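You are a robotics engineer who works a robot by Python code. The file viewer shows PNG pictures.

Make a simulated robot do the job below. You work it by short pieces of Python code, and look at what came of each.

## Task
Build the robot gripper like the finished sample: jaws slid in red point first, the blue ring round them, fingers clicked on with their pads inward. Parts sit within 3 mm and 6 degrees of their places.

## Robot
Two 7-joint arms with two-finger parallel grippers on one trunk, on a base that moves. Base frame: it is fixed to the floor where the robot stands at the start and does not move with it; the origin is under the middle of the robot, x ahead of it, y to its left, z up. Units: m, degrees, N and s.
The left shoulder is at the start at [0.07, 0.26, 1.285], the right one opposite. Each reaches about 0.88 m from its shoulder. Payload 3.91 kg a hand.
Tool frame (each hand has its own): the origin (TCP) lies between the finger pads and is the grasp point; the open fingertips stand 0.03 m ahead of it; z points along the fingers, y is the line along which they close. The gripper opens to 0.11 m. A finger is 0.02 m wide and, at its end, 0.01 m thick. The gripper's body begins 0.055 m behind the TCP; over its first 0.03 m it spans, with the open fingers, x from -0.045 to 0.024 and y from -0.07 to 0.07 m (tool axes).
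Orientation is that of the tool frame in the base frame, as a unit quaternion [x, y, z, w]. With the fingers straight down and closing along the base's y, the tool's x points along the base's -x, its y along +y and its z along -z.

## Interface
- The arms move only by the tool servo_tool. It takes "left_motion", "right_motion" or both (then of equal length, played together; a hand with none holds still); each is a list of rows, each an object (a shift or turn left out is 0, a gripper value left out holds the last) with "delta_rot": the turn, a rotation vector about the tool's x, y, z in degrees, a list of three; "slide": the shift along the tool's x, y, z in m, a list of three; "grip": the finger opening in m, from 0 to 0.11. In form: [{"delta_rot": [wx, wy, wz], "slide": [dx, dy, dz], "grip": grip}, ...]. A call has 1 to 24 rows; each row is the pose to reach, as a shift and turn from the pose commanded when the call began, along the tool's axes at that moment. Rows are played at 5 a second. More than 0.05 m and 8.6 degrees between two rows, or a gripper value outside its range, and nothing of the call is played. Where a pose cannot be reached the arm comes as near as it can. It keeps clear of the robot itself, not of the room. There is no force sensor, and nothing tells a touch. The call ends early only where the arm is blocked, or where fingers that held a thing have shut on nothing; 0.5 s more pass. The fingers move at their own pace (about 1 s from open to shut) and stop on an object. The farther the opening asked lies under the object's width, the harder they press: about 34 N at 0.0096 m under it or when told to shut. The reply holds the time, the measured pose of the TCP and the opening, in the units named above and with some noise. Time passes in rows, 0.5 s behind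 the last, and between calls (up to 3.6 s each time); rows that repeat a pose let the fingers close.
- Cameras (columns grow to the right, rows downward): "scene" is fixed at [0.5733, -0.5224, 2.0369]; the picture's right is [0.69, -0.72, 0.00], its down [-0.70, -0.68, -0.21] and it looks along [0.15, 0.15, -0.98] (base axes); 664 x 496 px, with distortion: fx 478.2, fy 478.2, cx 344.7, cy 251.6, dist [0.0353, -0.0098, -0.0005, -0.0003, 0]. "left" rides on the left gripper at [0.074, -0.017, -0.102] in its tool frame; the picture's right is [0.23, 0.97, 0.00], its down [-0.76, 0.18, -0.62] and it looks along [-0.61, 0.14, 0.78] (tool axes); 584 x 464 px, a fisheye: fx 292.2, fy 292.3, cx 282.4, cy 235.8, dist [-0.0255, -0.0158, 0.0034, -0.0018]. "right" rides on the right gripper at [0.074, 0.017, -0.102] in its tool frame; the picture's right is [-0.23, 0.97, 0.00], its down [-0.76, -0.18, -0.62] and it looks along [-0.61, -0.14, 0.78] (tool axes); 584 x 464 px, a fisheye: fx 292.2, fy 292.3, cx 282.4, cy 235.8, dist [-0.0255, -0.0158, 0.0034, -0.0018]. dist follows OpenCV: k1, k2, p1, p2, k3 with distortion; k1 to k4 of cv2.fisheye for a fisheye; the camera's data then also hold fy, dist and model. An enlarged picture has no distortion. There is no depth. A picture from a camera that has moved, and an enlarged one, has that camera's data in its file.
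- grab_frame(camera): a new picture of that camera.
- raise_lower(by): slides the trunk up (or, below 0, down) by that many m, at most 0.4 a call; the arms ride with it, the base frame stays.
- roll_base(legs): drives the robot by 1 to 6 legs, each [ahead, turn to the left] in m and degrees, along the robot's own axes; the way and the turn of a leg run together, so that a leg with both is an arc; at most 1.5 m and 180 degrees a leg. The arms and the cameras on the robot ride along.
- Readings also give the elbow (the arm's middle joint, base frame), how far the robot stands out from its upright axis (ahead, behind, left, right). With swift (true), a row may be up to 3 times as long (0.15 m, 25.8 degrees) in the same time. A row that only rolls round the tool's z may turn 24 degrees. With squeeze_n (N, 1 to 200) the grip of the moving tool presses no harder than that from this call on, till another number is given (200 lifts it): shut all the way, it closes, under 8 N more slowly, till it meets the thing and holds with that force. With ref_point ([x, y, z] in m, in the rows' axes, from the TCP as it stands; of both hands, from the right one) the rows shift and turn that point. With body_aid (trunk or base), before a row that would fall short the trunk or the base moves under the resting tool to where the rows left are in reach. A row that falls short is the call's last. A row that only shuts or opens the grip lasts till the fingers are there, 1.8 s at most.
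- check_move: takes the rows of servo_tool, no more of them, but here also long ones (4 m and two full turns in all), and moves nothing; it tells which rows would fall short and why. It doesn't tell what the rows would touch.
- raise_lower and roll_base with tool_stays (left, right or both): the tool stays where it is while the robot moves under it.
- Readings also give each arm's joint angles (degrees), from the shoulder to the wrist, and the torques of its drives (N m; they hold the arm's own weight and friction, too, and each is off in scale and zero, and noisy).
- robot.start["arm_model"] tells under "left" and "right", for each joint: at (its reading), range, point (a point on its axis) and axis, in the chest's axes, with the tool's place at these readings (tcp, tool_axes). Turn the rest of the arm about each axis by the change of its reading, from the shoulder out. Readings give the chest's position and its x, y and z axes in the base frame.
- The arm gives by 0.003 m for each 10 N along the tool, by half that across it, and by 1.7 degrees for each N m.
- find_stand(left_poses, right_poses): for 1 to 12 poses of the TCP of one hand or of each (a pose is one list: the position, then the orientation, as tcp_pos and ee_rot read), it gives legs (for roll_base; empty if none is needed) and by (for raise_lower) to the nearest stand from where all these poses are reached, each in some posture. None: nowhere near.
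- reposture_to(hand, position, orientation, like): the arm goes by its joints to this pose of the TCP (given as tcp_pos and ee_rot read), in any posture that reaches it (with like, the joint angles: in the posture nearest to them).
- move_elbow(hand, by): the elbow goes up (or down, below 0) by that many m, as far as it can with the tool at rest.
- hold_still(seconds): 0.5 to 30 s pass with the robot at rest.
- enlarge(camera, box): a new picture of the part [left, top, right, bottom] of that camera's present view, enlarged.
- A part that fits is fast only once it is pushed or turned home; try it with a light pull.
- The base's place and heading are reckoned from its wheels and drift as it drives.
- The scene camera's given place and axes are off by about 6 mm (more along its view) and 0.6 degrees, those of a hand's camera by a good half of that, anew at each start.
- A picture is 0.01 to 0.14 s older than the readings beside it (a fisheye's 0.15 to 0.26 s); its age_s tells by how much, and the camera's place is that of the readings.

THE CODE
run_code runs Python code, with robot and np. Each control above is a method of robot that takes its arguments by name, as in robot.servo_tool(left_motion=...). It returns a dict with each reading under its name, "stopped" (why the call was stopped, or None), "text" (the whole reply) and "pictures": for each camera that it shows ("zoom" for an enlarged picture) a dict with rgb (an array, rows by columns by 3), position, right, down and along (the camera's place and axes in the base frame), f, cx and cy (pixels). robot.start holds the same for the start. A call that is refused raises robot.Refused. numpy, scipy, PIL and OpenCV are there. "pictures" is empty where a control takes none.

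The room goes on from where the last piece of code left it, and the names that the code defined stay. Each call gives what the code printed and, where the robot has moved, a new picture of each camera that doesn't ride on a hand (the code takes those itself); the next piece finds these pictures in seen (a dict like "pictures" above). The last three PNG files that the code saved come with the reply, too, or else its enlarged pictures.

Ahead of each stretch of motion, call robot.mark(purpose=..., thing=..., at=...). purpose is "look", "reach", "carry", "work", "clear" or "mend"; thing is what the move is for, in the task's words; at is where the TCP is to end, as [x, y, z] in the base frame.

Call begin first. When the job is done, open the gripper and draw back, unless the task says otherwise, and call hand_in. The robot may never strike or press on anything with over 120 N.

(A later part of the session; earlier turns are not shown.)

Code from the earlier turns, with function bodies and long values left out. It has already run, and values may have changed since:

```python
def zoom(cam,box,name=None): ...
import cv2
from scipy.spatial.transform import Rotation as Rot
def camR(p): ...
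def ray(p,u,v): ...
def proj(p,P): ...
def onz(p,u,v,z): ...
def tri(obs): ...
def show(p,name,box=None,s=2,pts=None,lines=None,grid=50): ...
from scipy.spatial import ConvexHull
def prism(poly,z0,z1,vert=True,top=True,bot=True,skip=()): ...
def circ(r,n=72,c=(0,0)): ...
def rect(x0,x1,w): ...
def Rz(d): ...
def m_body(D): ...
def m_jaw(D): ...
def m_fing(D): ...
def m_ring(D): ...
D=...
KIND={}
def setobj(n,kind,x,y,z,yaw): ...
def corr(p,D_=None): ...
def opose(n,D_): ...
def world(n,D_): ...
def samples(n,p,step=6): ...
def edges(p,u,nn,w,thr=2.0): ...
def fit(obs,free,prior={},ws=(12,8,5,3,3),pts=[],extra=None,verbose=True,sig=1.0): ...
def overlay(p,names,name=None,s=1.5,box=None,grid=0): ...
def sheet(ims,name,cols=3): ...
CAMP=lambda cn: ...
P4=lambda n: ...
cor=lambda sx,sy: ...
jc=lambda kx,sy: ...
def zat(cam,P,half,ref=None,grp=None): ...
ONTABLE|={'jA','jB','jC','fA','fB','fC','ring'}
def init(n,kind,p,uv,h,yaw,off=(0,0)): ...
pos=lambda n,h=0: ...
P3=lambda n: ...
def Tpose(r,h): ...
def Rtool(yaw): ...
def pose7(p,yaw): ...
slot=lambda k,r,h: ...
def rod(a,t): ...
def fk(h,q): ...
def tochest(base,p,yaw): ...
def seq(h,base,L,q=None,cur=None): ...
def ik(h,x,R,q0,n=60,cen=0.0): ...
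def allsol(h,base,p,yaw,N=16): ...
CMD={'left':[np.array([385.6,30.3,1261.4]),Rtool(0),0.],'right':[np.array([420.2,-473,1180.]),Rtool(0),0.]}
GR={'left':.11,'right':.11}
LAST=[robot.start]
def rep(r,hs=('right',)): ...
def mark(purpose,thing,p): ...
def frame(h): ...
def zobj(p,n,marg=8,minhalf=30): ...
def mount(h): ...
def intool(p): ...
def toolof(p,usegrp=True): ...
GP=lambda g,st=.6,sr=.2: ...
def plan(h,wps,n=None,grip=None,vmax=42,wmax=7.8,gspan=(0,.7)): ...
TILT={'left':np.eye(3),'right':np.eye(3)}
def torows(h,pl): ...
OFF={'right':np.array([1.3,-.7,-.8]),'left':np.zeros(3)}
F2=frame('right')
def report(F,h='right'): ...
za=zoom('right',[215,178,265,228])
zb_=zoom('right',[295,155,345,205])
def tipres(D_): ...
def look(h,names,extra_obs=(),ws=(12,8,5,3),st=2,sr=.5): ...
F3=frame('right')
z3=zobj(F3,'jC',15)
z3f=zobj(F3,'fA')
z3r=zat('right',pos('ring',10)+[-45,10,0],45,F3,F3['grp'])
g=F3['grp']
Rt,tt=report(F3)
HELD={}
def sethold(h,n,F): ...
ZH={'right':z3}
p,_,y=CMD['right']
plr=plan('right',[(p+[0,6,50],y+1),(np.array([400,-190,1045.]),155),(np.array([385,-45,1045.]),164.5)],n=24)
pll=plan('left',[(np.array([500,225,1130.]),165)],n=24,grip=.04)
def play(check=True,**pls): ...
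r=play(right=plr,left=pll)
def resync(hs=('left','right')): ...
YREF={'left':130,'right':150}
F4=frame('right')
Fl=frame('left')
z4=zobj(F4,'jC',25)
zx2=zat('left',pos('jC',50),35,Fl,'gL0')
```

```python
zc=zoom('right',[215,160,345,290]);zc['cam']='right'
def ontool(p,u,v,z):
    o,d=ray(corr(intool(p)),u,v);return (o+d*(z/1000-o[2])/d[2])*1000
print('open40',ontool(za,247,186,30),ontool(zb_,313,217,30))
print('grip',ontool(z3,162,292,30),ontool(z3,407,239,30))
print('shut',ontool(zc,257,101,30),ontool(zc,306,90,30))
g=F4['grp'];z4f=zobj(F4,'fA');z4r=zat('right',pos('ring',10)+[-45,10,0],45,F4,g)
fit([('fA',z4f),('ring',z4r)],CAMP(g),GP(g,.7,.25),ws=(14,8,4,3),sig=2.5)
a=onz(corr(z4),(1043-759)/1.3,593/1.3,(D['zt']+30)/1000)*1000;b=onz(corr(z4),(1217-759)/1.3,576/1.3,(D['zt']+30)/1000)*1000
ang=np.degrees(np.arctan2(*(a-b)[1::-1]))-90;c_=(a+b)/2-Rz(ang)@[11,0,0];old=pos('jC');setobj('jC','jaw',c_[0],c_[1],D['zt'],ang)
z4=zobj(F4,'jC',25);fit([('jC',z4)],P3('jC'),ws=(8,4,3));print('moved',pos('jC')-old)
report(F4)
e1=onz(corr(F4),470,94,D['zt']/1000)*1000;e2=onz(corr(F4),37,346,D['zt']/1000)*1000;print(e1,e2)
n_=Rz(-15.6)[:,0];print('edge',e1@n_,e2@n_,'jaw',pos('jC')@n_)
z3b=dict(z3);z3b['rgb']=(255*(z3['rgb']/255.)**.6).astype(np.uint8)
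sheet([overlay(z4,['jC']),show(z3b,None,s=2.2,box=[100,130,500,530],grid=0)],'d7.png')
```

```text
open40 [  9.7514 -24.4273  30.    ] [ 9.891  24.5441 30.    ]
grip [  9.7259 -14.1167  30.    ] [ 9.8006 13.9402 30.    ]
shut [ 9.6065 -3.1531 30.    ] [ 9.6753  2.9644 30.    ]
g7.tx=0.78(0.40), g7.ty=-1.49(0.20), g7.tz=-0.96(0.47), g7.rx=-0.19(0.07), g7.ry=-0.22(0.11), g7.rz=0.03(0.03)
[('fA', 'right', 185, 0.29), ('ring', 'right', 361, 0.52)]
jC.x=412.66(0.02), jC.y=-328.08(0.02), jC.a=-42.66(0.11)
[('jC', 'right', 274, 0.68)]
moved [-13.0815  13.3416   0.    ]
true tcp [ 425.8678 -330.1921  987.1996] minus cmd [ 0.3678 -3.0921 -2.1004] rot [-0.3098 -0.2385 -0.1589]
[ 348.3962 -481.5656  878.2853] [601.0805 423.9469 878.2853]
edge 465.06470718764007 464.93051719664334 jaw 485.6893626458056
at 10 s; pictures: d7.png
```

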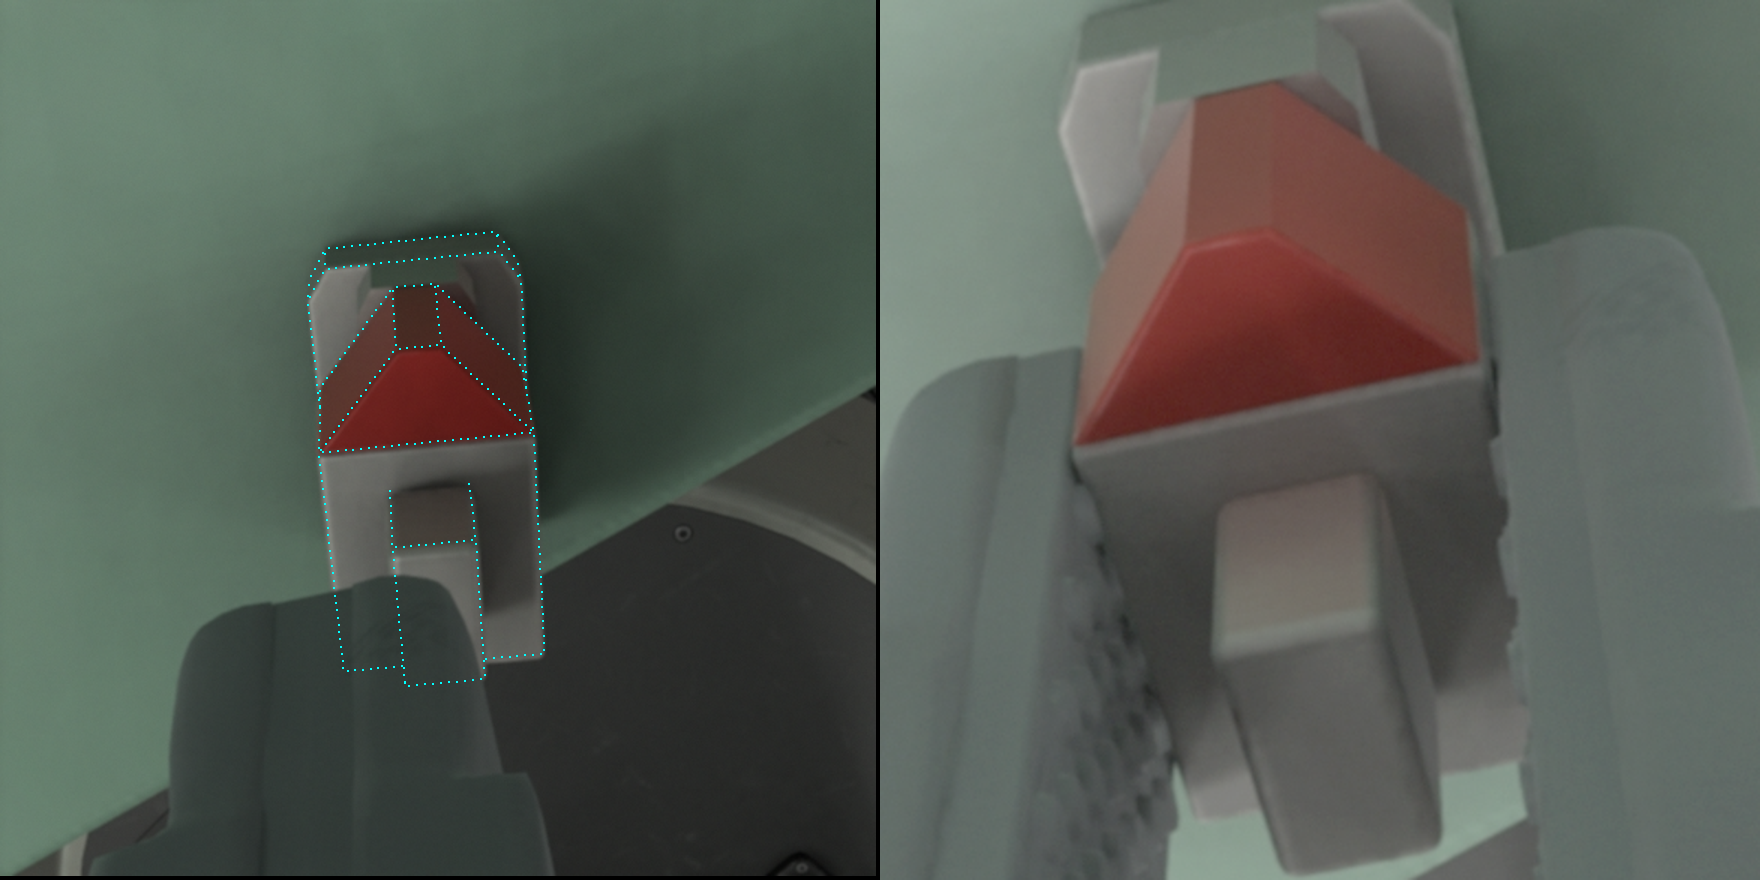

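```python
Rt,tt=toolof(F4);OFF['right']=np.array([0.3,-2.2,-2.6])
y=D['jC.a']+180+.1
tgt=pos('jC',46.2)+Rz(D['jC.a'])@[-1.2,0,0]-OFF['right']
mark('mend','jaw',tgt)
p0=CMD['right'][0];y0=CMD['right'][2]
pl=[]
for sl,sz in ((.2,.02),(.55,.08),(.85,.18),(1,.32),(1,.5),(1,.7),(1,.87),(1,.97),(1,1)):
    pl.append((p0+(tgt-p0)*[sl,sl,sz],y0+(y-y0)*sl,.038))
r=play(right=pl)
F5=frame('right');g=F5['grp'];z5=zobj(F5,'jC',20);z5f=zobj(F5,'fA');z5r=zat('right',pos('ring',10)+[-45,10,0],45,F5,g)
fit([('jC',z5),('fA',z5f),('ring',z5r)],CAMP(g),GP(g,1,.25),ws=(16,10,6,3),sig=2.5)
Rt,tt=report(F5);print('jaw in tool',Rt.T@(pos('jC')-tt))
sheet([show(F5,None,s=1.3,grid=0),overlay(z5,['jC'],s=1.3)],'d8.png')
```

```text
t 12.0 right [ 411.2 -324.8  928.1] err [-0.2813  0.2662  1.0147] rot err [-0.04 -0.11  0.25] w 0.0382 [96.4, 47.8, -122.1, 122.2, -64.2, -10.5, 23.2] tq [15.92, -0.63, 8.54, -0.35, 0.08, -0.16, -0.09] chest [-0.0006, 0.0009, 1.2836]
g9 cam in tool by reading [ 73.7803  18.5405 -99.876 ] [-0.07 -0.09  0.24]
g9.tx=0.71(0.18), g9.ty=-0.21(0.07), g9.tz=1.35(0.11), g9.rx=-0.22(0.02), g9.ry=-0.29(0.06), g9.rz=0.05(0.02)
[('jC', 'right', 468, 0.69), ('fA', 'right', 175, 0.29), ('ring', 'right', 350, 0.59)]
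true tcp [ 411.327  -326.1602  926.9522] minus cmd [-0.1543 -1.0939 -0.133 ] rot [-0.2526 -0.296   0.0618]
jaw in tool [ 1.9518  0.5238 48.6812]
at 12 s; pictures: scene, d8.png
```

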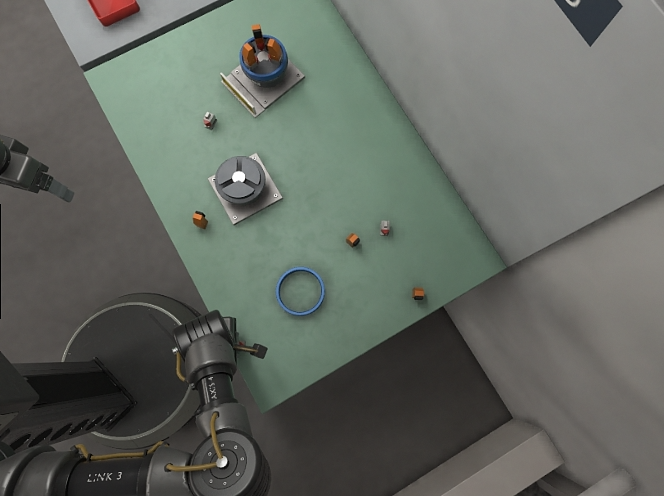

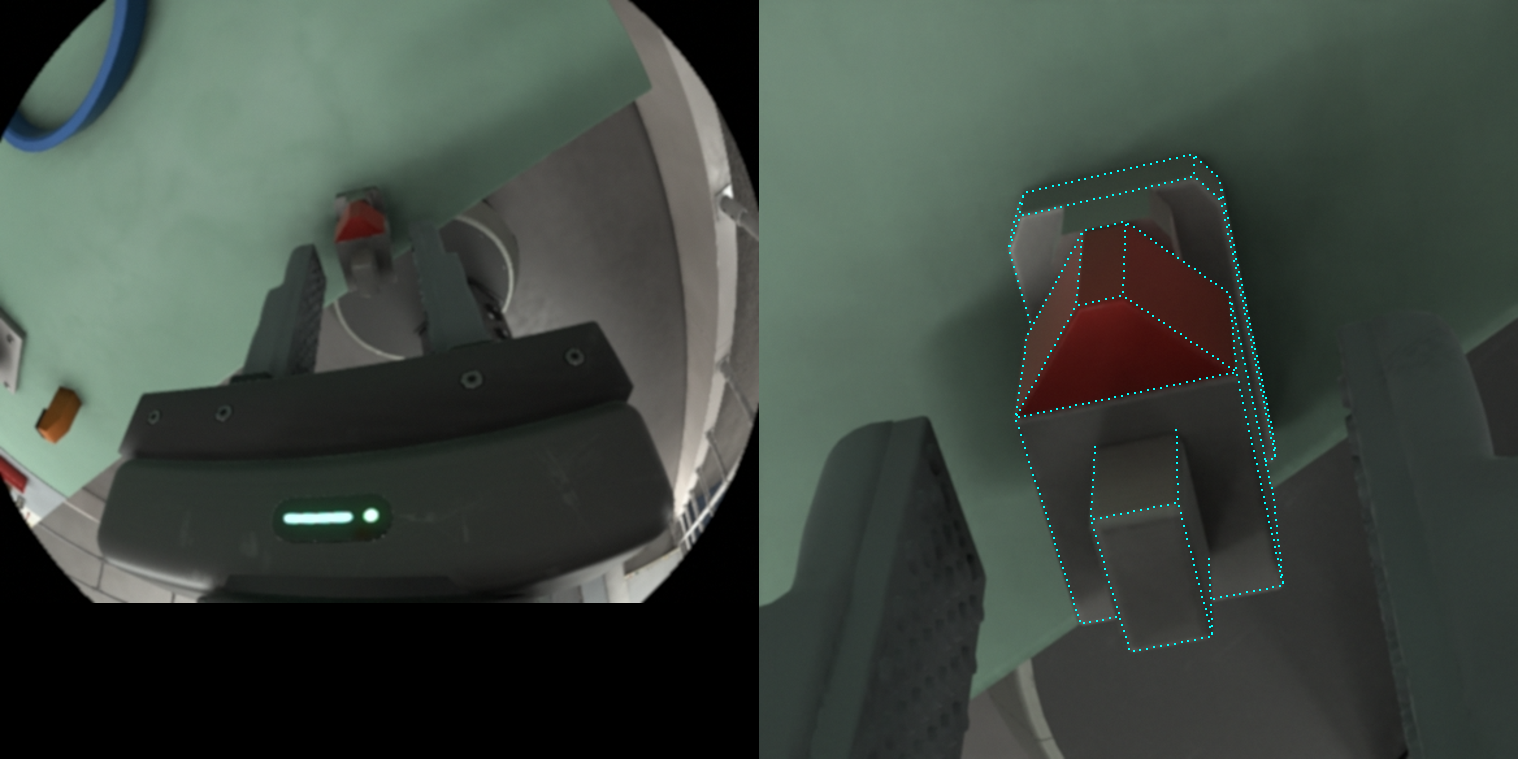

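```python
p,_,y=CMD['right'];p=p+Rt@[1.0,.5,2.5]
r=play(check=False,squeeze_n=16,right=[(p,y,.03),(p,y,.026),(p,y,0.)])
F6=frame('right');g=F6['grp'];z6=zobj(F6,'jC',15);z6f=zobj(F6,'fA');z6r=zat('right',pos('ring',10)+[-45,10,0],45,F6,g)
for a in CAMP(''): D[g+a]=D[F5['grp']+a]
fit([('fA',z6f),('ring',z6r)],CAMP(g),{g+a:(D[F5['grp']+a],.5 if '.t' in a else .2) for a in CAMP('')},ws=(10,6,3),sig=2.5)
Rt,tt=report(F6)
fit([('jC',z6)],P3('jC'),ws=(12,8,4,3));sethold('right','jC',F6);ZH['right']=z6
Fl=frame('left');zx2=zat('left',pos('jC',25),22,Fl,'gL0')
sheet([overlay(z6,['jC']),show(zx2,None,s=1.5,grid=0)],'d9.png')
```

```text
t 14.3 right [ 412.  -325.   922.9] err [ 0.1062  1.1214 -1.692 ] rot err [ 0.11 -0.04  0.25] w 0.0194 [95.9, 47.9, -122.1, 121.8, -63.9, -10.8, 22.6] tq [15.59, -0.36, 8.9, -0.53, 0.11, -0.05, -0.07] chest [-0.0007, 0.0008, 1.2836]
g10 cam in tool by reading [  73.0446   21.0203 -101.4921] [ 0.01 -0.08  0.08]
g10.tx=2.18(0.27), g10.ty=0.54(0.13), g10.tz=1.14(0.36), g10.rx=-0.19(0.05), g10.ry=-0.49(0.09), g10.rz=-0.01(0.03)
[('fA', 'right', 175, 0.34), ('ring', 'right', 364, 0.49)]
true tcp [ 411.8718 -326.9592  922.942 ] minus cmd [-0.022  -0.8378 -1.65  ] rot [-0.0848 -0.5496  0.1273]
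jC.x=413.08(0.01), jC.y=-327.70(0.01), jC.a=-42.59(0.07)
[('jC', 'right', 433, 0.59)]
held jC [ 1.0346 -0.0242 44.6673] [-0.3094  0.4621 -0.1621]
g11 cam in tool by reading [  74.0518  -15.8854 -101.7012] [ 0.06 -0.01 -0.  ]
Traceback (most recent call last):
  File "code29", line 9, in <module>
    Fl=frame('left');zx2=zat('left',pos('jC',25),22,Fl,'gL0')
                         ~~~^^^^^^^^^^^^^^^^^^^^^^^^^^^^^^^^^
  File "code8", line 7, in zat
    z=zoom(cam,[int(round(x)) for x in b]);z['cam']=cam;z['grp']=grp;return z
  File "code1", line 8, in zoom
    r=robot.enlarge(camera=cam,box=box)
Refused: the box must be [left, top, right, bottom]
at 14 s; pictures: scene, 093_zoom.png, 094_zoom.png, 095_zoom.png
```

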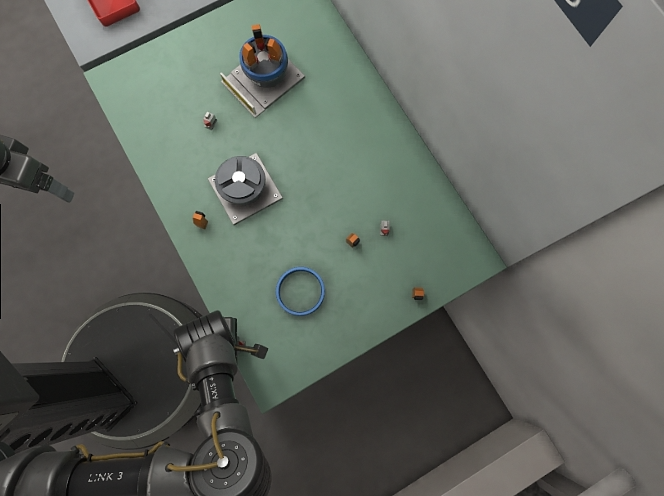

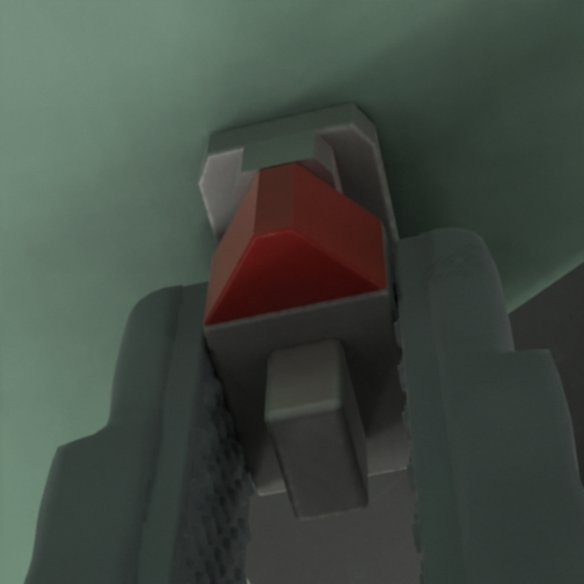

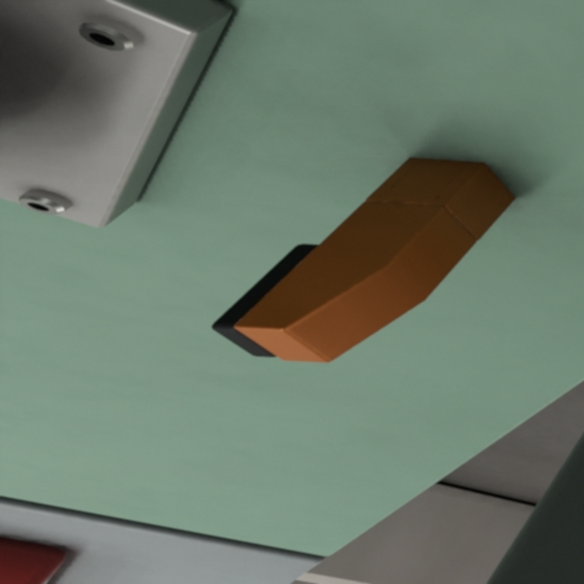

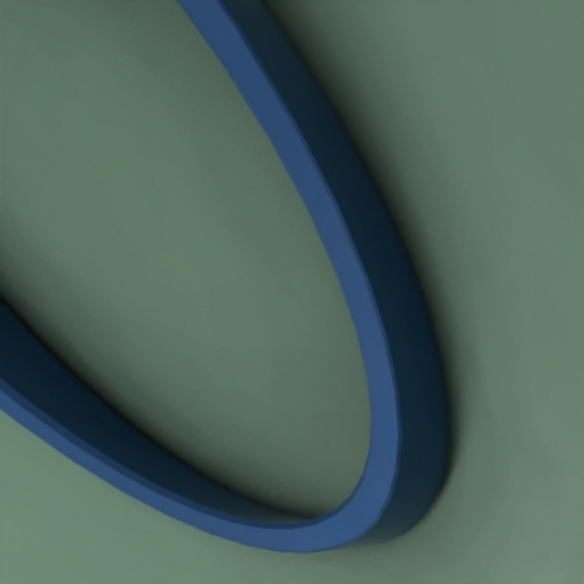

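```python
print(proj(corr(Fl),pos('jC',25)/1000))
zx2=zoom('left',[48,0,88,6]);zx2['cam']='left';zx2['grp']=Fl['grp']
u,v=proj(corr(Fl),pos('jC',25)/1000)[0]
zx2=zoom('left',[int(u-35),0,int(u+35),6]);zx2['cam']='left';zx2['grp']=Fl['grp']
tp=np.array([[sx*9.7,sy*yy,30.1] for sx in(1,-1) for sy in (-1,1) for yy in (10.6,14)])
sheet([overlay(zx2,['jC'],grid=50),show(zx2,None,s=1.5,pts=proj(corr(zx2),(tp@Rt.T+tt)/1000)),overlay(z6,['jC'])],'d9.png',2)
```

```text
[[ 98.3176 -22.2261]]
at 14 s; pictures: d9.png
```

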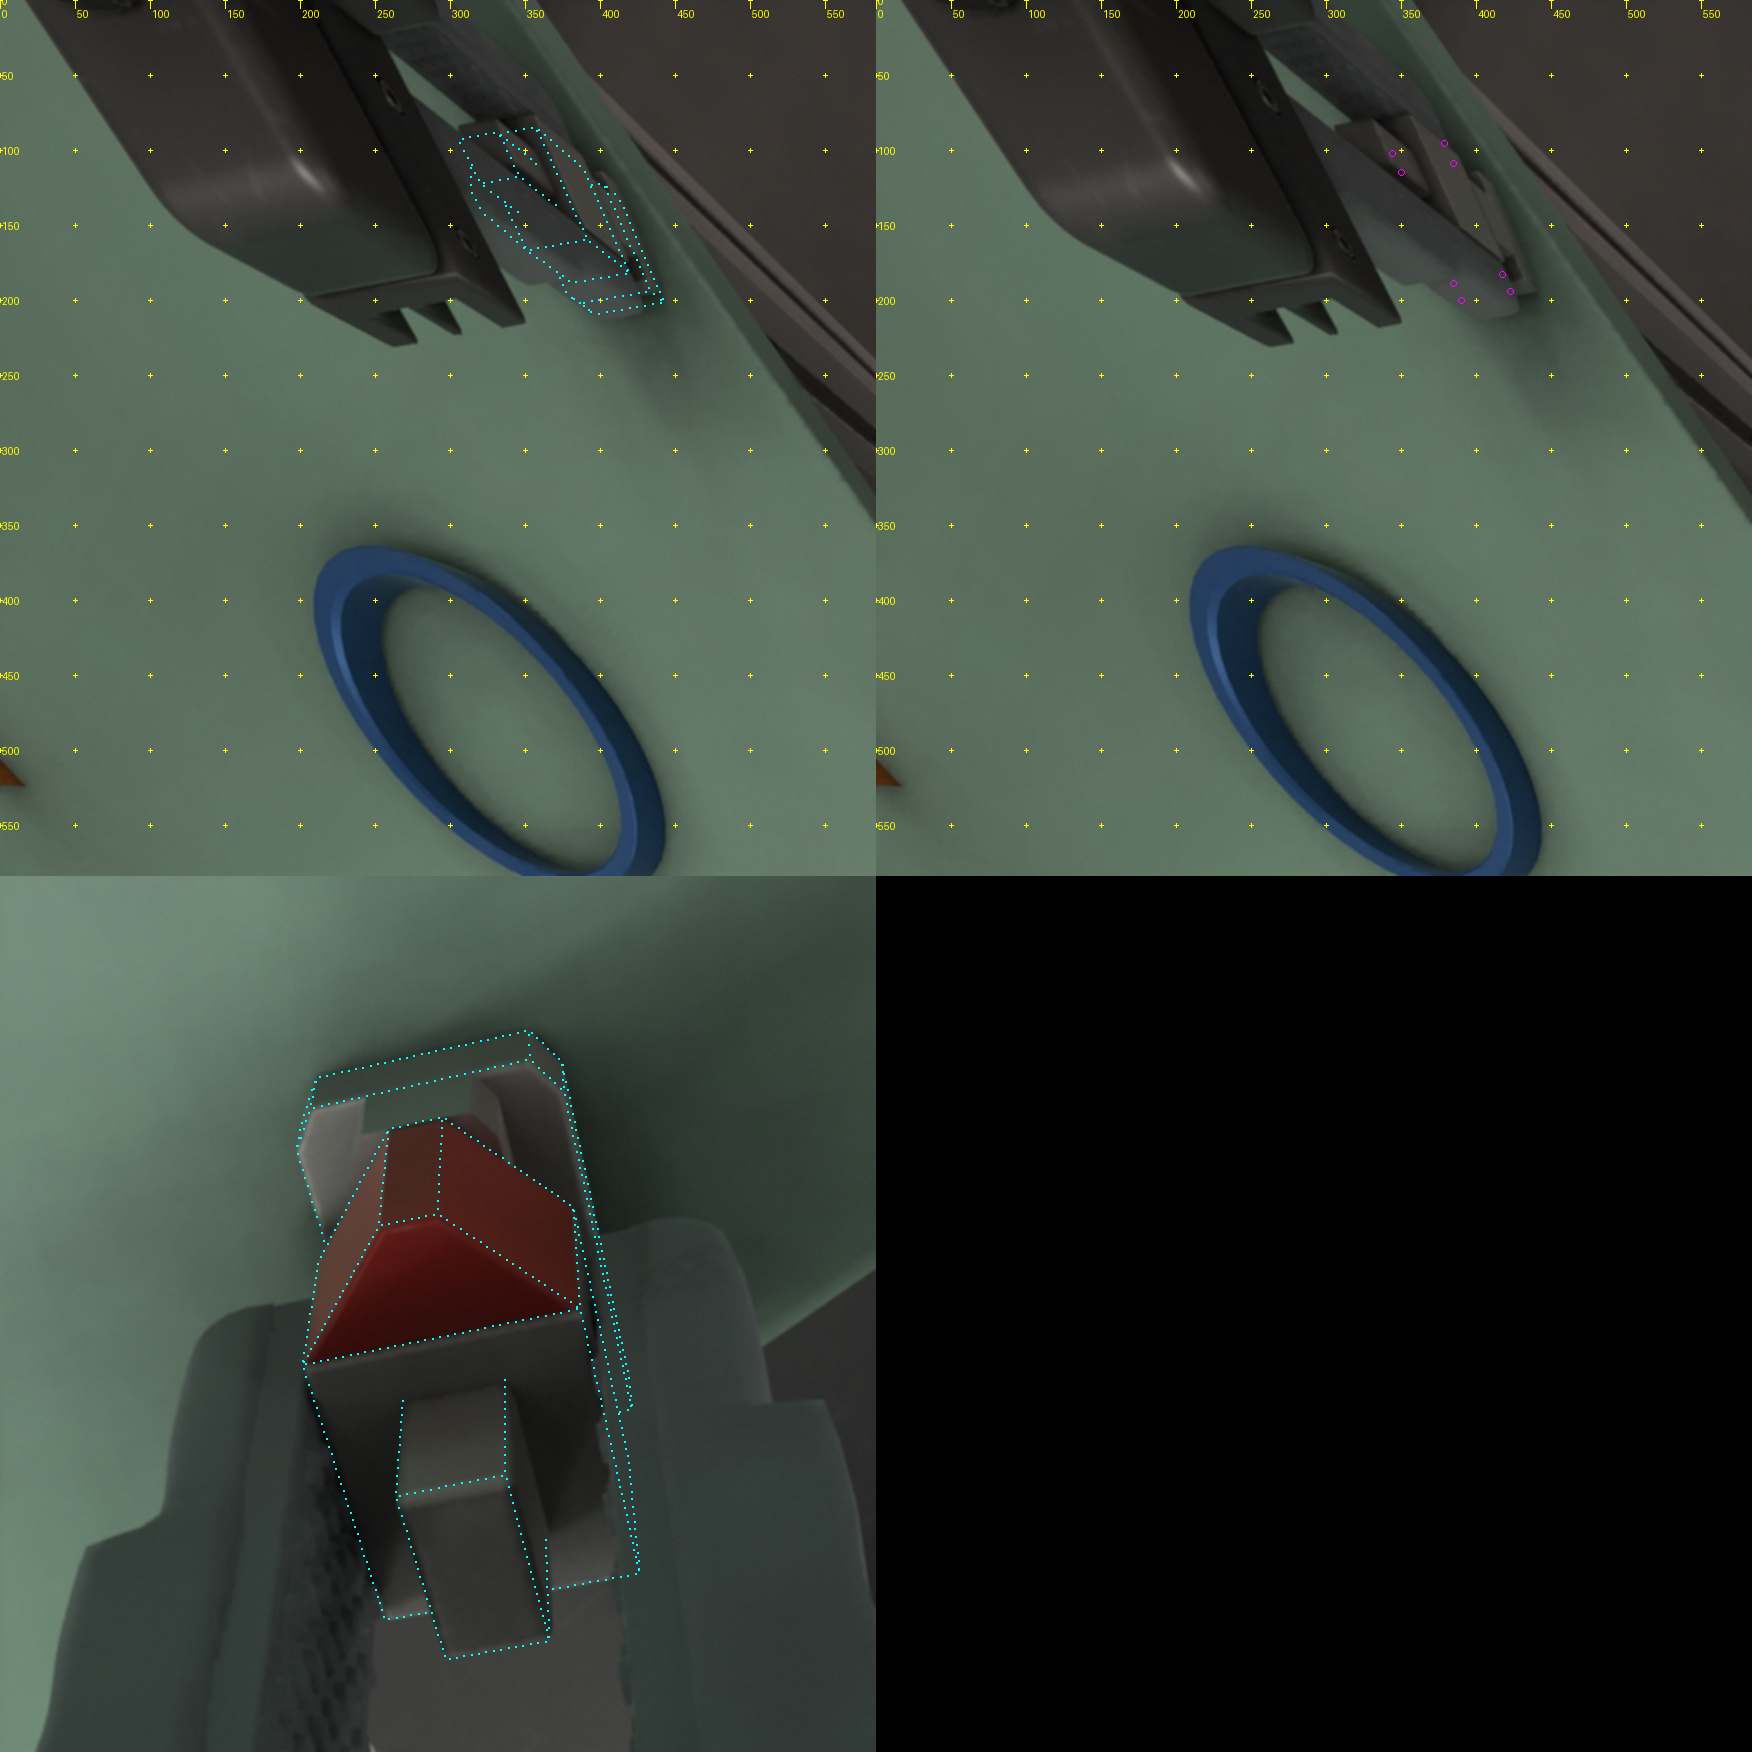

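```python
def placeheld(h,F):
    n,Rr,tr=HELD[h];Rt,tt=toolof(F);R=Rt@Rr;t=tt+Rt@tr;ONTABLE.discard(n)
    a=np.degrees(np.arctan2(R[1,0],R[0,0]));rv=Rot.from_matrix(Rz(-a)@R).as_rotvec(degrees=True)
    setobj(n,KIND[n],*t,a);D[n+'.rx'],D[n+'.ry']=rv[:2]
def slipcheck(h,z):
    a=ZH[h];qa=corr(intool(a));qb=corr(intool(z))
    M=np.array([[z['f']/a['f'],0,z['cx']-a['cx']*z['f']/a['f']],[0,z['f']/a['f'],z['cy']-a['cy']*z['f']/a['f']]])
    A=cv2.warpAffine(a['rgb'],M,z['rgb'].shape[1::-1]);out=[]
    for im in (A,z['rgb']):
        i=im.astype(float);m=(i[...,0]>1.35*i[...,1])&(i[...,0]>25);ys,xs=np.nonzero(m);out.append((round(xs.mean(),1),round(ys.mean(),1),m.sum()))
    print('red blob before/after',out)
p,_,y=CMD['right'];q=p+[38,10,18]
mark('carry','jaw',slot(0,80,55))
pl=plan('right',[(p+[6,1,5],y),(q,y+1)],n=7)
r=play(right=pl)
F7=frame('right');placeheld('right',F7);z7=zobj(F7,'jC',15);slipcheck('right',z7)
sheet([show(F7,None,s=1.3,grid=0),overlay(z7,['jC'],s=1.3)],'d10.png')
```

```text
t 16.1 right [ 449.7 -316.6  941.5] err [-0.1938 -0.4786 -1.092 ] rot err [0.04 0.11 0.08] w 0.0194 [98.6, 44.4, -121.4, 115.7, -64.4, -5.0, 19.8] tq [17.7, -2.36, 9.58, -0.96, 0.1, -0.16, -0.05] chest [-0.0005, 0.0009, 1.2838]
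g12 cam in tool by reading [  74.2747   18.3336 -102.4262] [ 0.03 -0.09 -0.09]
red blob before/after [(np.float64(274.4), np.float64(233.7), np.int64(20266)), (np.float64(273.8), np.float64(234.3), np.int64(20149))]
at 16 s; pictures: scene, d10.png
```

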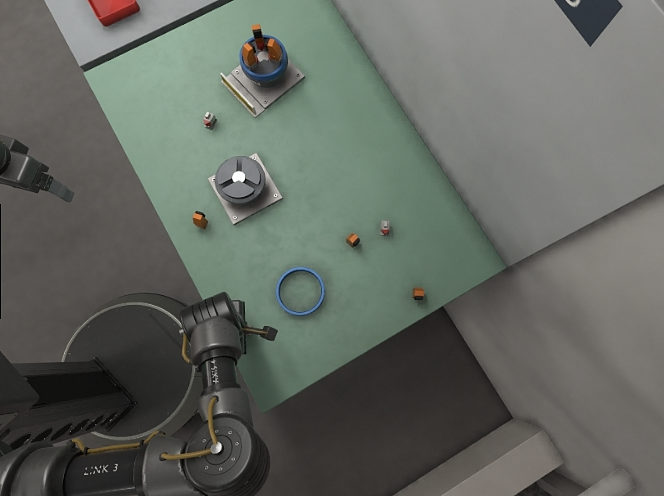

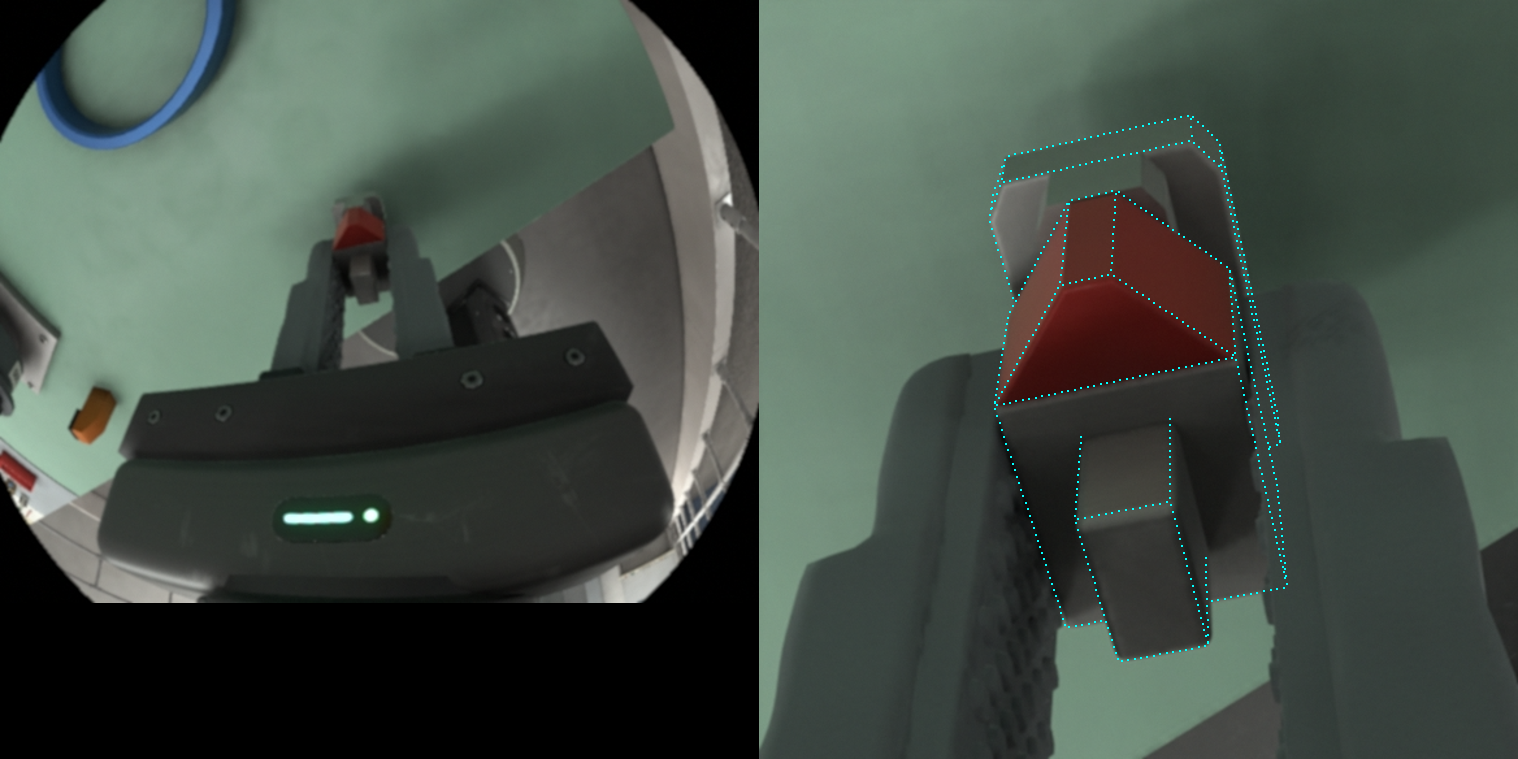

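```python
CMD['left'][2]=29.07
pll=plan('left',[(np.array([510,200,1110.]),192)],n=23,grip=.04)
plr=plan('right',[(np.array([455,-235,1000.]),150)],n=len(pll))
print(len(plr),len(pll))
r=play(right=plr,left=pll)
r0=r
r=robot.roll_base(legs=[[0.22,0]]);print(r['text']);LAST[0]=r
```

```text
23 23
t 21.1 right [ 453.4 -235.6  999.1] err [-1.6 -0.6 -0.9] rot err [0.03 0.11 0.09] w 0.0194 [103.7, 33.6, -115.8, 119.2, -68.6, 1.5, 23.1] tq [19.59, -1.48, 9.68, -1.07, -0.03, -0.01, 0.0] chest [0.0004, -0.0, 1.285]
t 21.1 left [ 509.1  199.9 1110.4] err [-0.9 -0.1  0.4] rot err [0.23 0.02 0.06] w 0.0397 [117.5, 25.5, -115.7, 107.3, -70.5, 19.5, 1.6] tq [29.28, -0.63, 6.02, -2.76, -0.05, -0.14, -0.13] chest [0.0004, -0.0, 1.285]
t: 22.9
left_tcp_pos: [0.7224, 0.2035, 1.1113]
left_ee_rot: [0.994, 0.106, 0.002, 0.0]
left_width: 0.0397
left_joint angles: [117.5, 25.8, -115.7, 107.4, -70.3, 19.6, 1.4]
left_joint torques: [30.39, 0.42, 5.5, -2.77, 0.28, -0.26, -0.16]
left_elbow: [0.6056, 0.401, 1.4362]
right_tcp_pos: [0.669, -0.2317, 1.0007]
right_ee_rot: [0.967, -0.255, 0.0, -0.001]
right_width: 0.0194
right_joint angles: [103.7, 33.7, -115.9, 119.3, -68.6, 1.4, 23.1]
right_joint torques: [19.35, -1.11, 9.56, -1.25, 0.05, -0.23, -0.01]
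right_elbow: [0.611, -0.445, 1.3489]
trunk travel left (down, up): [-0.795, 0.145]
robot x, y, heading: [0.2194, 0.0045, 0.5]
stands out: [0.602, 0.284, 0.473, 0.523]
chest position: [0.2139, 0.0005, 1.2863]
chest axes: [[1.0, 0.0044, 0.0027], [-0.0044, 1.0, 0.0001], [-0.0027, -0.0001, 1.0]]
at 23 s; pictures: scene
```

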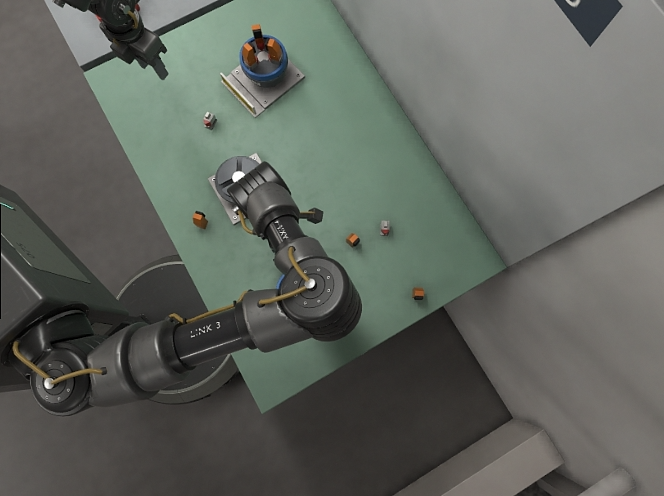

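```python
Fr=frame('right');Fl=frame('left')
print(toolof(Fr)[1],toolof(Fl)[1],seen['scene']['position'])
placeheld('right',Fr);zh=zobj(Fr,'jC',15);slipcheck('right',zh)
zrB=zobj(Fr,'B',10);zlB=zobj(Fl,'B',10);zlA=zobj(Fl,'jA',20)
sheet([show(Fr,None,s=1.1,grid=0),overlay(zrB,['B'],s=1.1),overlay(zh,['jC'],s=1.1),show(Fl,None,s=1.1,grid=0),overlay(zlB,['B'],s=1.1),overlay(zlA,['jA'],s=1.1)],'d11.png')
```

```text
g13 cam in tool by reading [  74.3265   19.4892 -100.1758] [-0.02 -0.17  0.17]
g14 cam in tool by reading [  74.3957  -17.1403 -102.4121] [-0.13  0.1  -0.22]
[ 668.3225 -233.6468  998.8997] [ 722.6602  203.3363 1111.8824] [ 0.5733 -0.5224  2.0369]
red blob before/after [(np.float64(274.4), np.float64(233.7), np.int64(20266)), (np.float64(273.4), np.float64(234.2), np.int64(20108))]
at 23 s; pictures: d11.png
```

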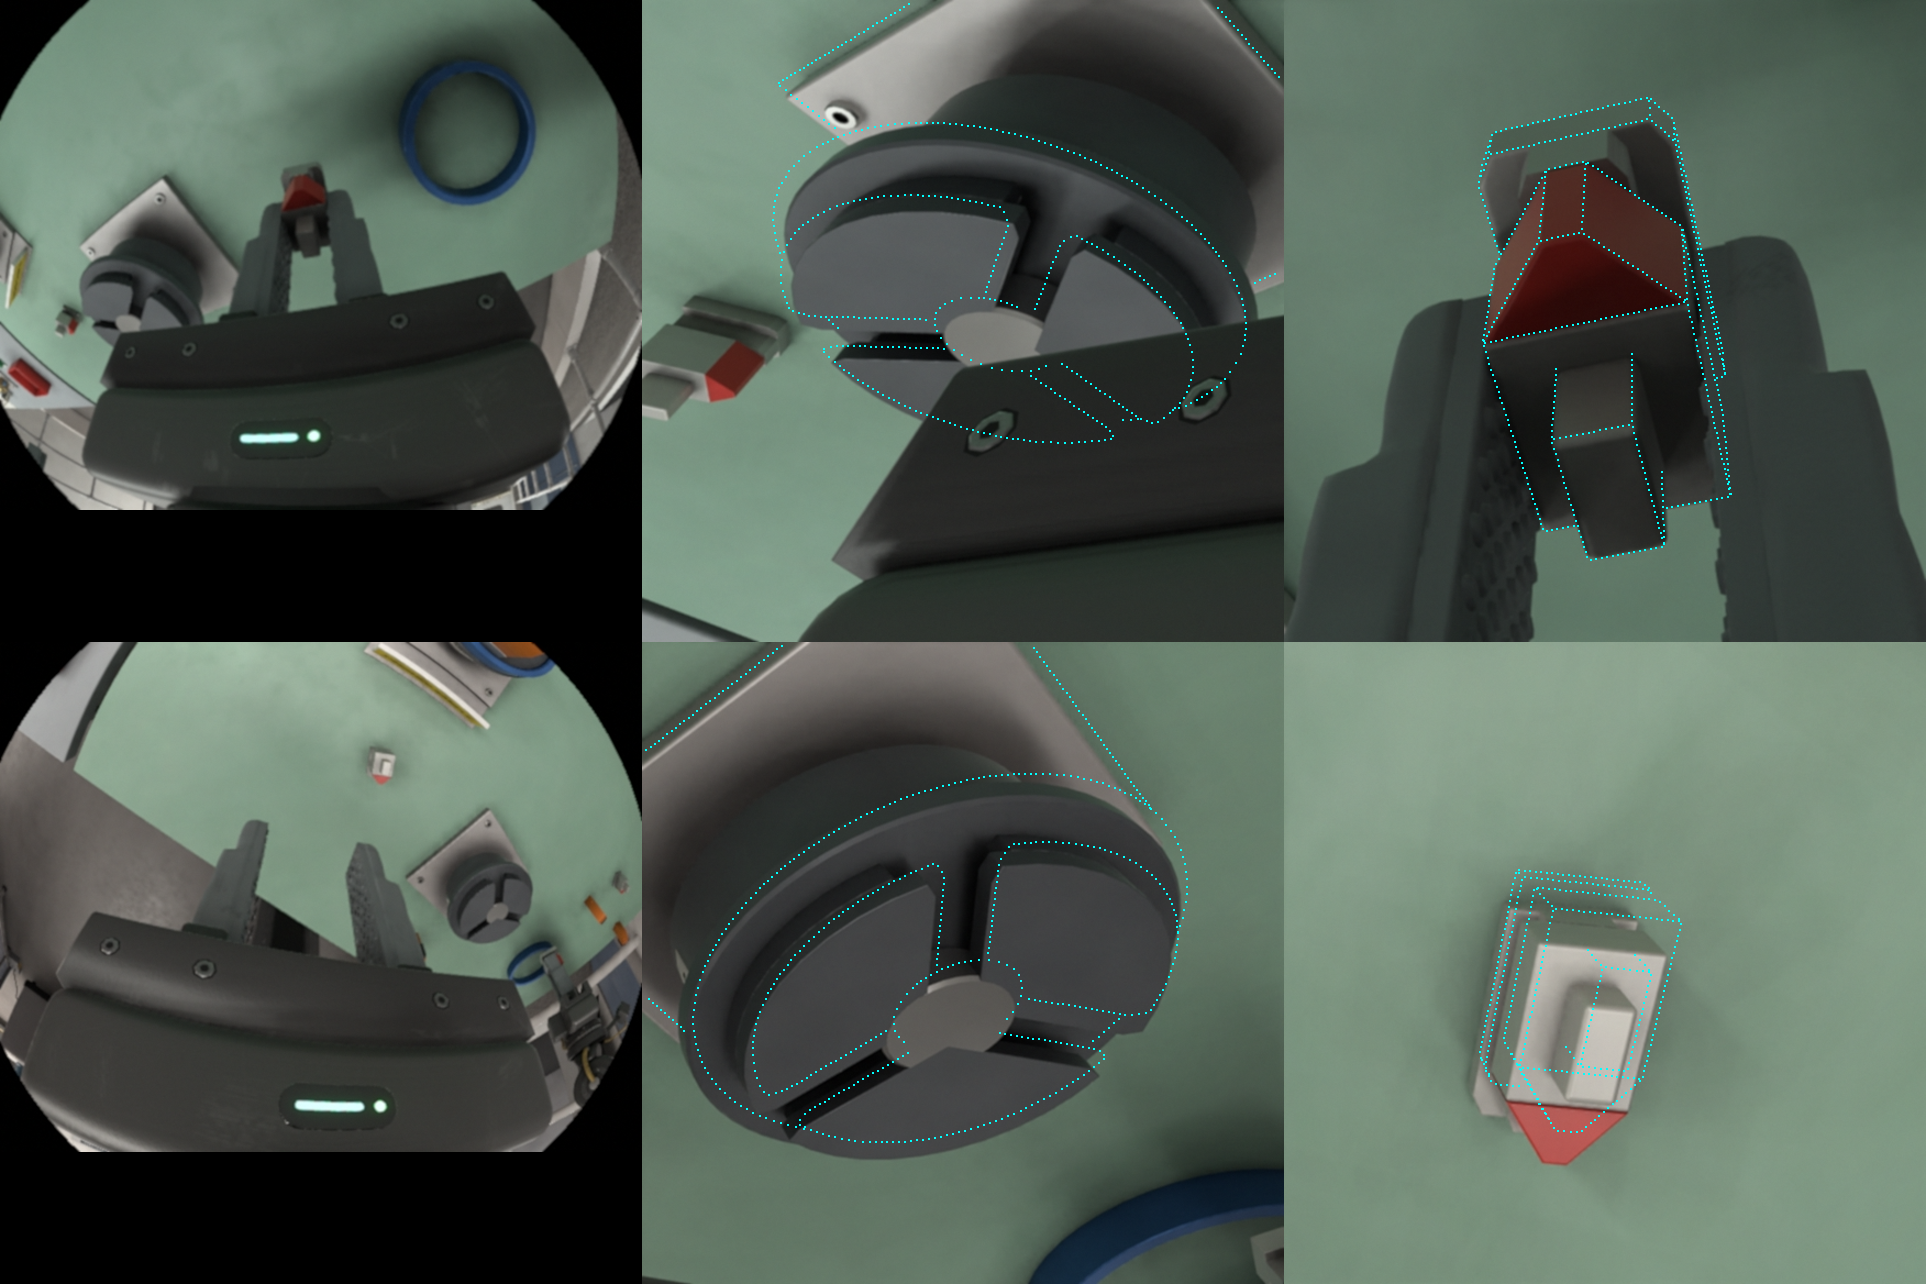

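```python
_samples=samples
def box3(x0,x1,y0,y1,z0,z1): return np.array([[x,y,z] for x in(x0,x1) for y in(y0,y1) for z in(z0,z1)],float)
def samples(n,p,step=6):
    I,J,T,u,nn=_samples(n,p,step)
    occ=[]
    if p.get('w') is not None:
        Rt,tt=toolof(p);w=p['w']*500
        for b in (box3(-11,11,w+.6,w+12,15,31),box3(-11,11,-w-12,-w-.6,15,31),box3(-11,11.5,w+.6,w+19,-56,17),box3(-11,11.5,-w-19,-w-.6,-56,17),box3(-45,25,-74,74,-95,-53.5)): occ.append((b@Rt.T+tt)/1000)
    for m,Vs in p.get('occ',{}).items():
        if m!=n: occ+=Vs
    if not occ or len(I)==0: return I,J,T,u,nn
    V=np.vstack([w_[0] for w_ in world(n,D)]);X=V[I]*(1-T)+V[J]*T;o=corr(p)['position'];ok=np.ones(len(I),bool)
    for Vv in occ:
        eq=ConvexHull(Vv).equations;a=X@eq[:,:3].T+eq[:,3];b=(o-X)@eq[:,:3].T
        with np.errstate(all='ignore'): t=-a/b
        ok&=~(np.where(b>0,t,1).min(1)>np.where(b<0,t,0).max(1).clip(0))
    return I[ok],J[ok],T[ok],u[ok],nn[ok]
_zobj=zobj
OCC=['B','jC']
def setocc(z): z['occ']={m:[w[0] for w in world(m,D) if w[2]] for m in OCC}
def zobj(p,n,marg=8,minhalf=30):
    z=_zobj(p,n,marg,minhalf)
    if p['cam']!='scene': z['w']=LAST[0][p['cam']+'_width']
    setocc(z);return z
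zrB['w']=.0194;zlB['w']=zlA['w']=.04;zrR=zobj(Fr,'ring',15)
for F,obs in ((Fr,[('B',zrB),('ring',zrR)]),(Fl,[('B',zlB),('jA',zlA)])):
    g=F['grp'];D[g+'.tx']=5.5
    fit(obs,CAMP(g)[:2],ws=(14,10,6),sig=2.5,verbose=False)
    fit(obs,CAMP(g),GP(g,5,.3),ws=(8,5,3),sig=2.5)
for h,F in (('right',Fr),('left',Fl)):
    p,_,y=CMD[h];p=Rz(.3)@p+[219,1,0];CMD[h]=[p,Rtool(y+.3),y+.3];report(F,h)
```

```text
g13.tx=3.11(0.35), g13.ty=-1.13(0.38), g13.tz=-0.25(0.21), g13.rx=-0.23(0.08), g13.ry=-0.06(0.10), g13.rz=-0.16(0.03)
[('B', 'right', 237, 0.21), ('ring', 'right', 265, 0.37)]
g14.tx=6.90(0.41), g14.ty=-1.50(0.32), g14.tz=-2.47(0.42), g14.rx=0.23(0.07), g14.ry=0.35(0.07), g14.rz=-0.20(0.02)
[('B', 'left', 435, 0.29), ('jA', 'left', 299, 0.39)]
true tcp [ 671.6861 -235.035   998.3833] minus cmd [-3.5381 -3.4206 -1.6167] rot [-0.0838 -0.094  -0.2372]
true tcp [ 728.8255  202.4969 1109.7037] minus cmd [ 0.8797 -1.1707 -0.2963] rot [ 0.2582  0.2653 -0.0869]
at 23 s; pictures: 115_zoom.png
```

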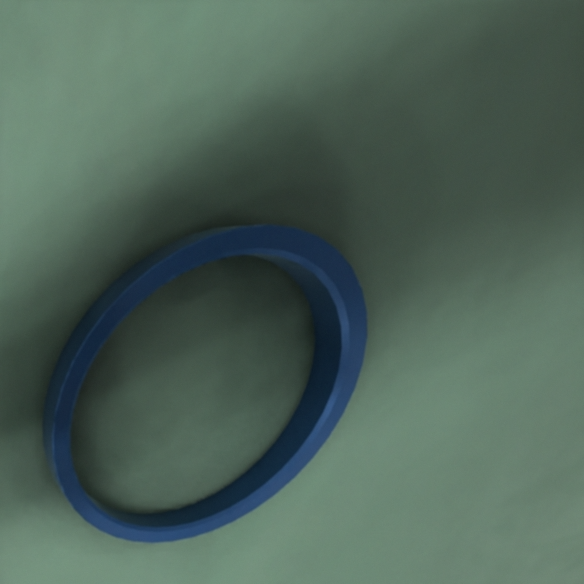

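```python
CMD['right'][0]=CMD['right'][0]+[-2.5,-3,-1.2];CMD['right'][2]-=.2;CMD['right'][1]=Rtool(CMD['right'][2])
def tcpfor(h,P,yaw): return np.array(P)-TILT[h]@Rtool(yaw)@HELD[h][2]
y=D['B.a'];tgt=tcpfor('right',slot(0,76,6),y)
mark('carry','jaw',tgt)
pl=plan('right',[(np.array([622,-125,1016.]),158),(tgt+[-4,-10,9],y-.5),(tgt,y)],n=11)
r=play(right=pl+pl[-1:])
GC={'right':{a:0. for a in CAMP('')},'left':{a:0. for a in CAMP('')}}
def locate(h,names,ws=(14,9,5,3),st=3,sr=.3,v=True):
    F=frame(h);g=F['grp']
    for a in CAMP(''): D[g+a]=GC[h][a]
    if h in HELD: placeheld(h,F)
    obs=[(n,zobj(F,n,14)) for n in names]
    fit(obs,CAMP(g)[:2],ws=(ws[0]*1.5,ws[0]),sig=2.5,verbose=False)
    if h in HELD:
        placeheld(h,F)
        for n,z in obs: setocc(z)
    fit(obs,CAMP(g),GP(g,st,sr),ws=ws,sig=2.5,verbose=v)
    for a in CAMP(''): GC[h][a]=D[g+a]
    report(F,h)
    if h in HELD: placeheld(h,F)
    return F,obs
def inslot(n,k):
    R,t=opose(n,D);Rs=Rz(D['B.a']-120*k);print(n,'in slot',k,'r,lat,h',Rs.T@(t-pos('B')),'rot(roll,pitch,yaw)',Rot.from_matrix((Rs@Rz(180)).T@R).as_rotvec(degrees=True))
    return Rs.T@(t-pos('B'))
Fr,ob=locate('right',['B']);inslot('jC',0)
zh=zobj(Fr,'jC',25);slipcheck('right',zh)
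Fl,obl=locate('left',['B','jA']);zlj2=zobj(Fl,'jC',10,22)
sheet([show(Fr,None,s=1.3,grid=0),overlay(ob[0][1],['B'],s=1.3),overlay(zh,['jC','B'],s=1.3),overlay(zlj2,['jC','B'],s=1.3)],'d12.png',2)
```

```text
t 25.4 right [620.8 -34.  998.6] err [0.3749 2.6619 0.1695] rot err [0.03 0.23 0.19] w 0.0194 [101.0, 3.4, -108.7, 115.3, -69.0, 2.6, 36.1] tq [19.25, 1.21, 9.15, -1.52, 0.06, -0.15, 0.05] chest [0.2163, 0.001, 1.2863]
g15 cam in tool by reading [  72.6837   18.6412 -101.8791] [-0.15 -0.04  0.11]
g15.tx=-1.46(0.36), g15.ty=-2.06(0.35), g15.tz=2.92(0.13), g15.rx=-0.14(0.11), g15.ry=-0.20(0.12), g15.rz=-0.16(0.10)
[('B', 'right', 586, 0.53)]
true tcp [ 617.9388  -37.076  1001.2731] minus cmd [-2.4864 -0.4141  2.8426] rot [-0.074   0.1692 -0.0768]
jC in slot 0 r,lat,h [78.3974  1.1547  8.8402] rot(roll,pitch,yaw) [-0.4258  0.6054 -0.2413]
red blob before/after [(np.float64(277.4), np.float64(247.3), np.int64(14405)), (np.float64(354.7), np.float64(273.1), np.int64(20307))]
g16 cam in tool by reading [  75.2259  -18.4346 -100.802 ] [-0.22  0.06 -0.14]
g16.tx=0.16(0.43), g16.ty=-1.60(0.31), g16.tz=1.50(0.39), g16.rx=0.16(0.07), g16.ry=-0.01(0.08), g16.rz=-0.26(0.02)
[('B', 'left', 415, 0.25), ('jA', 'left', 368, 0.51)]
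true tcp [ 726.2541  202.7889 1110.6914] minus cmd [-1.6917 -0.8787  0.6914] rot [ 0.2303  0.0999 -0.1229]
at 25 s; pictures: scene, d12.png
```

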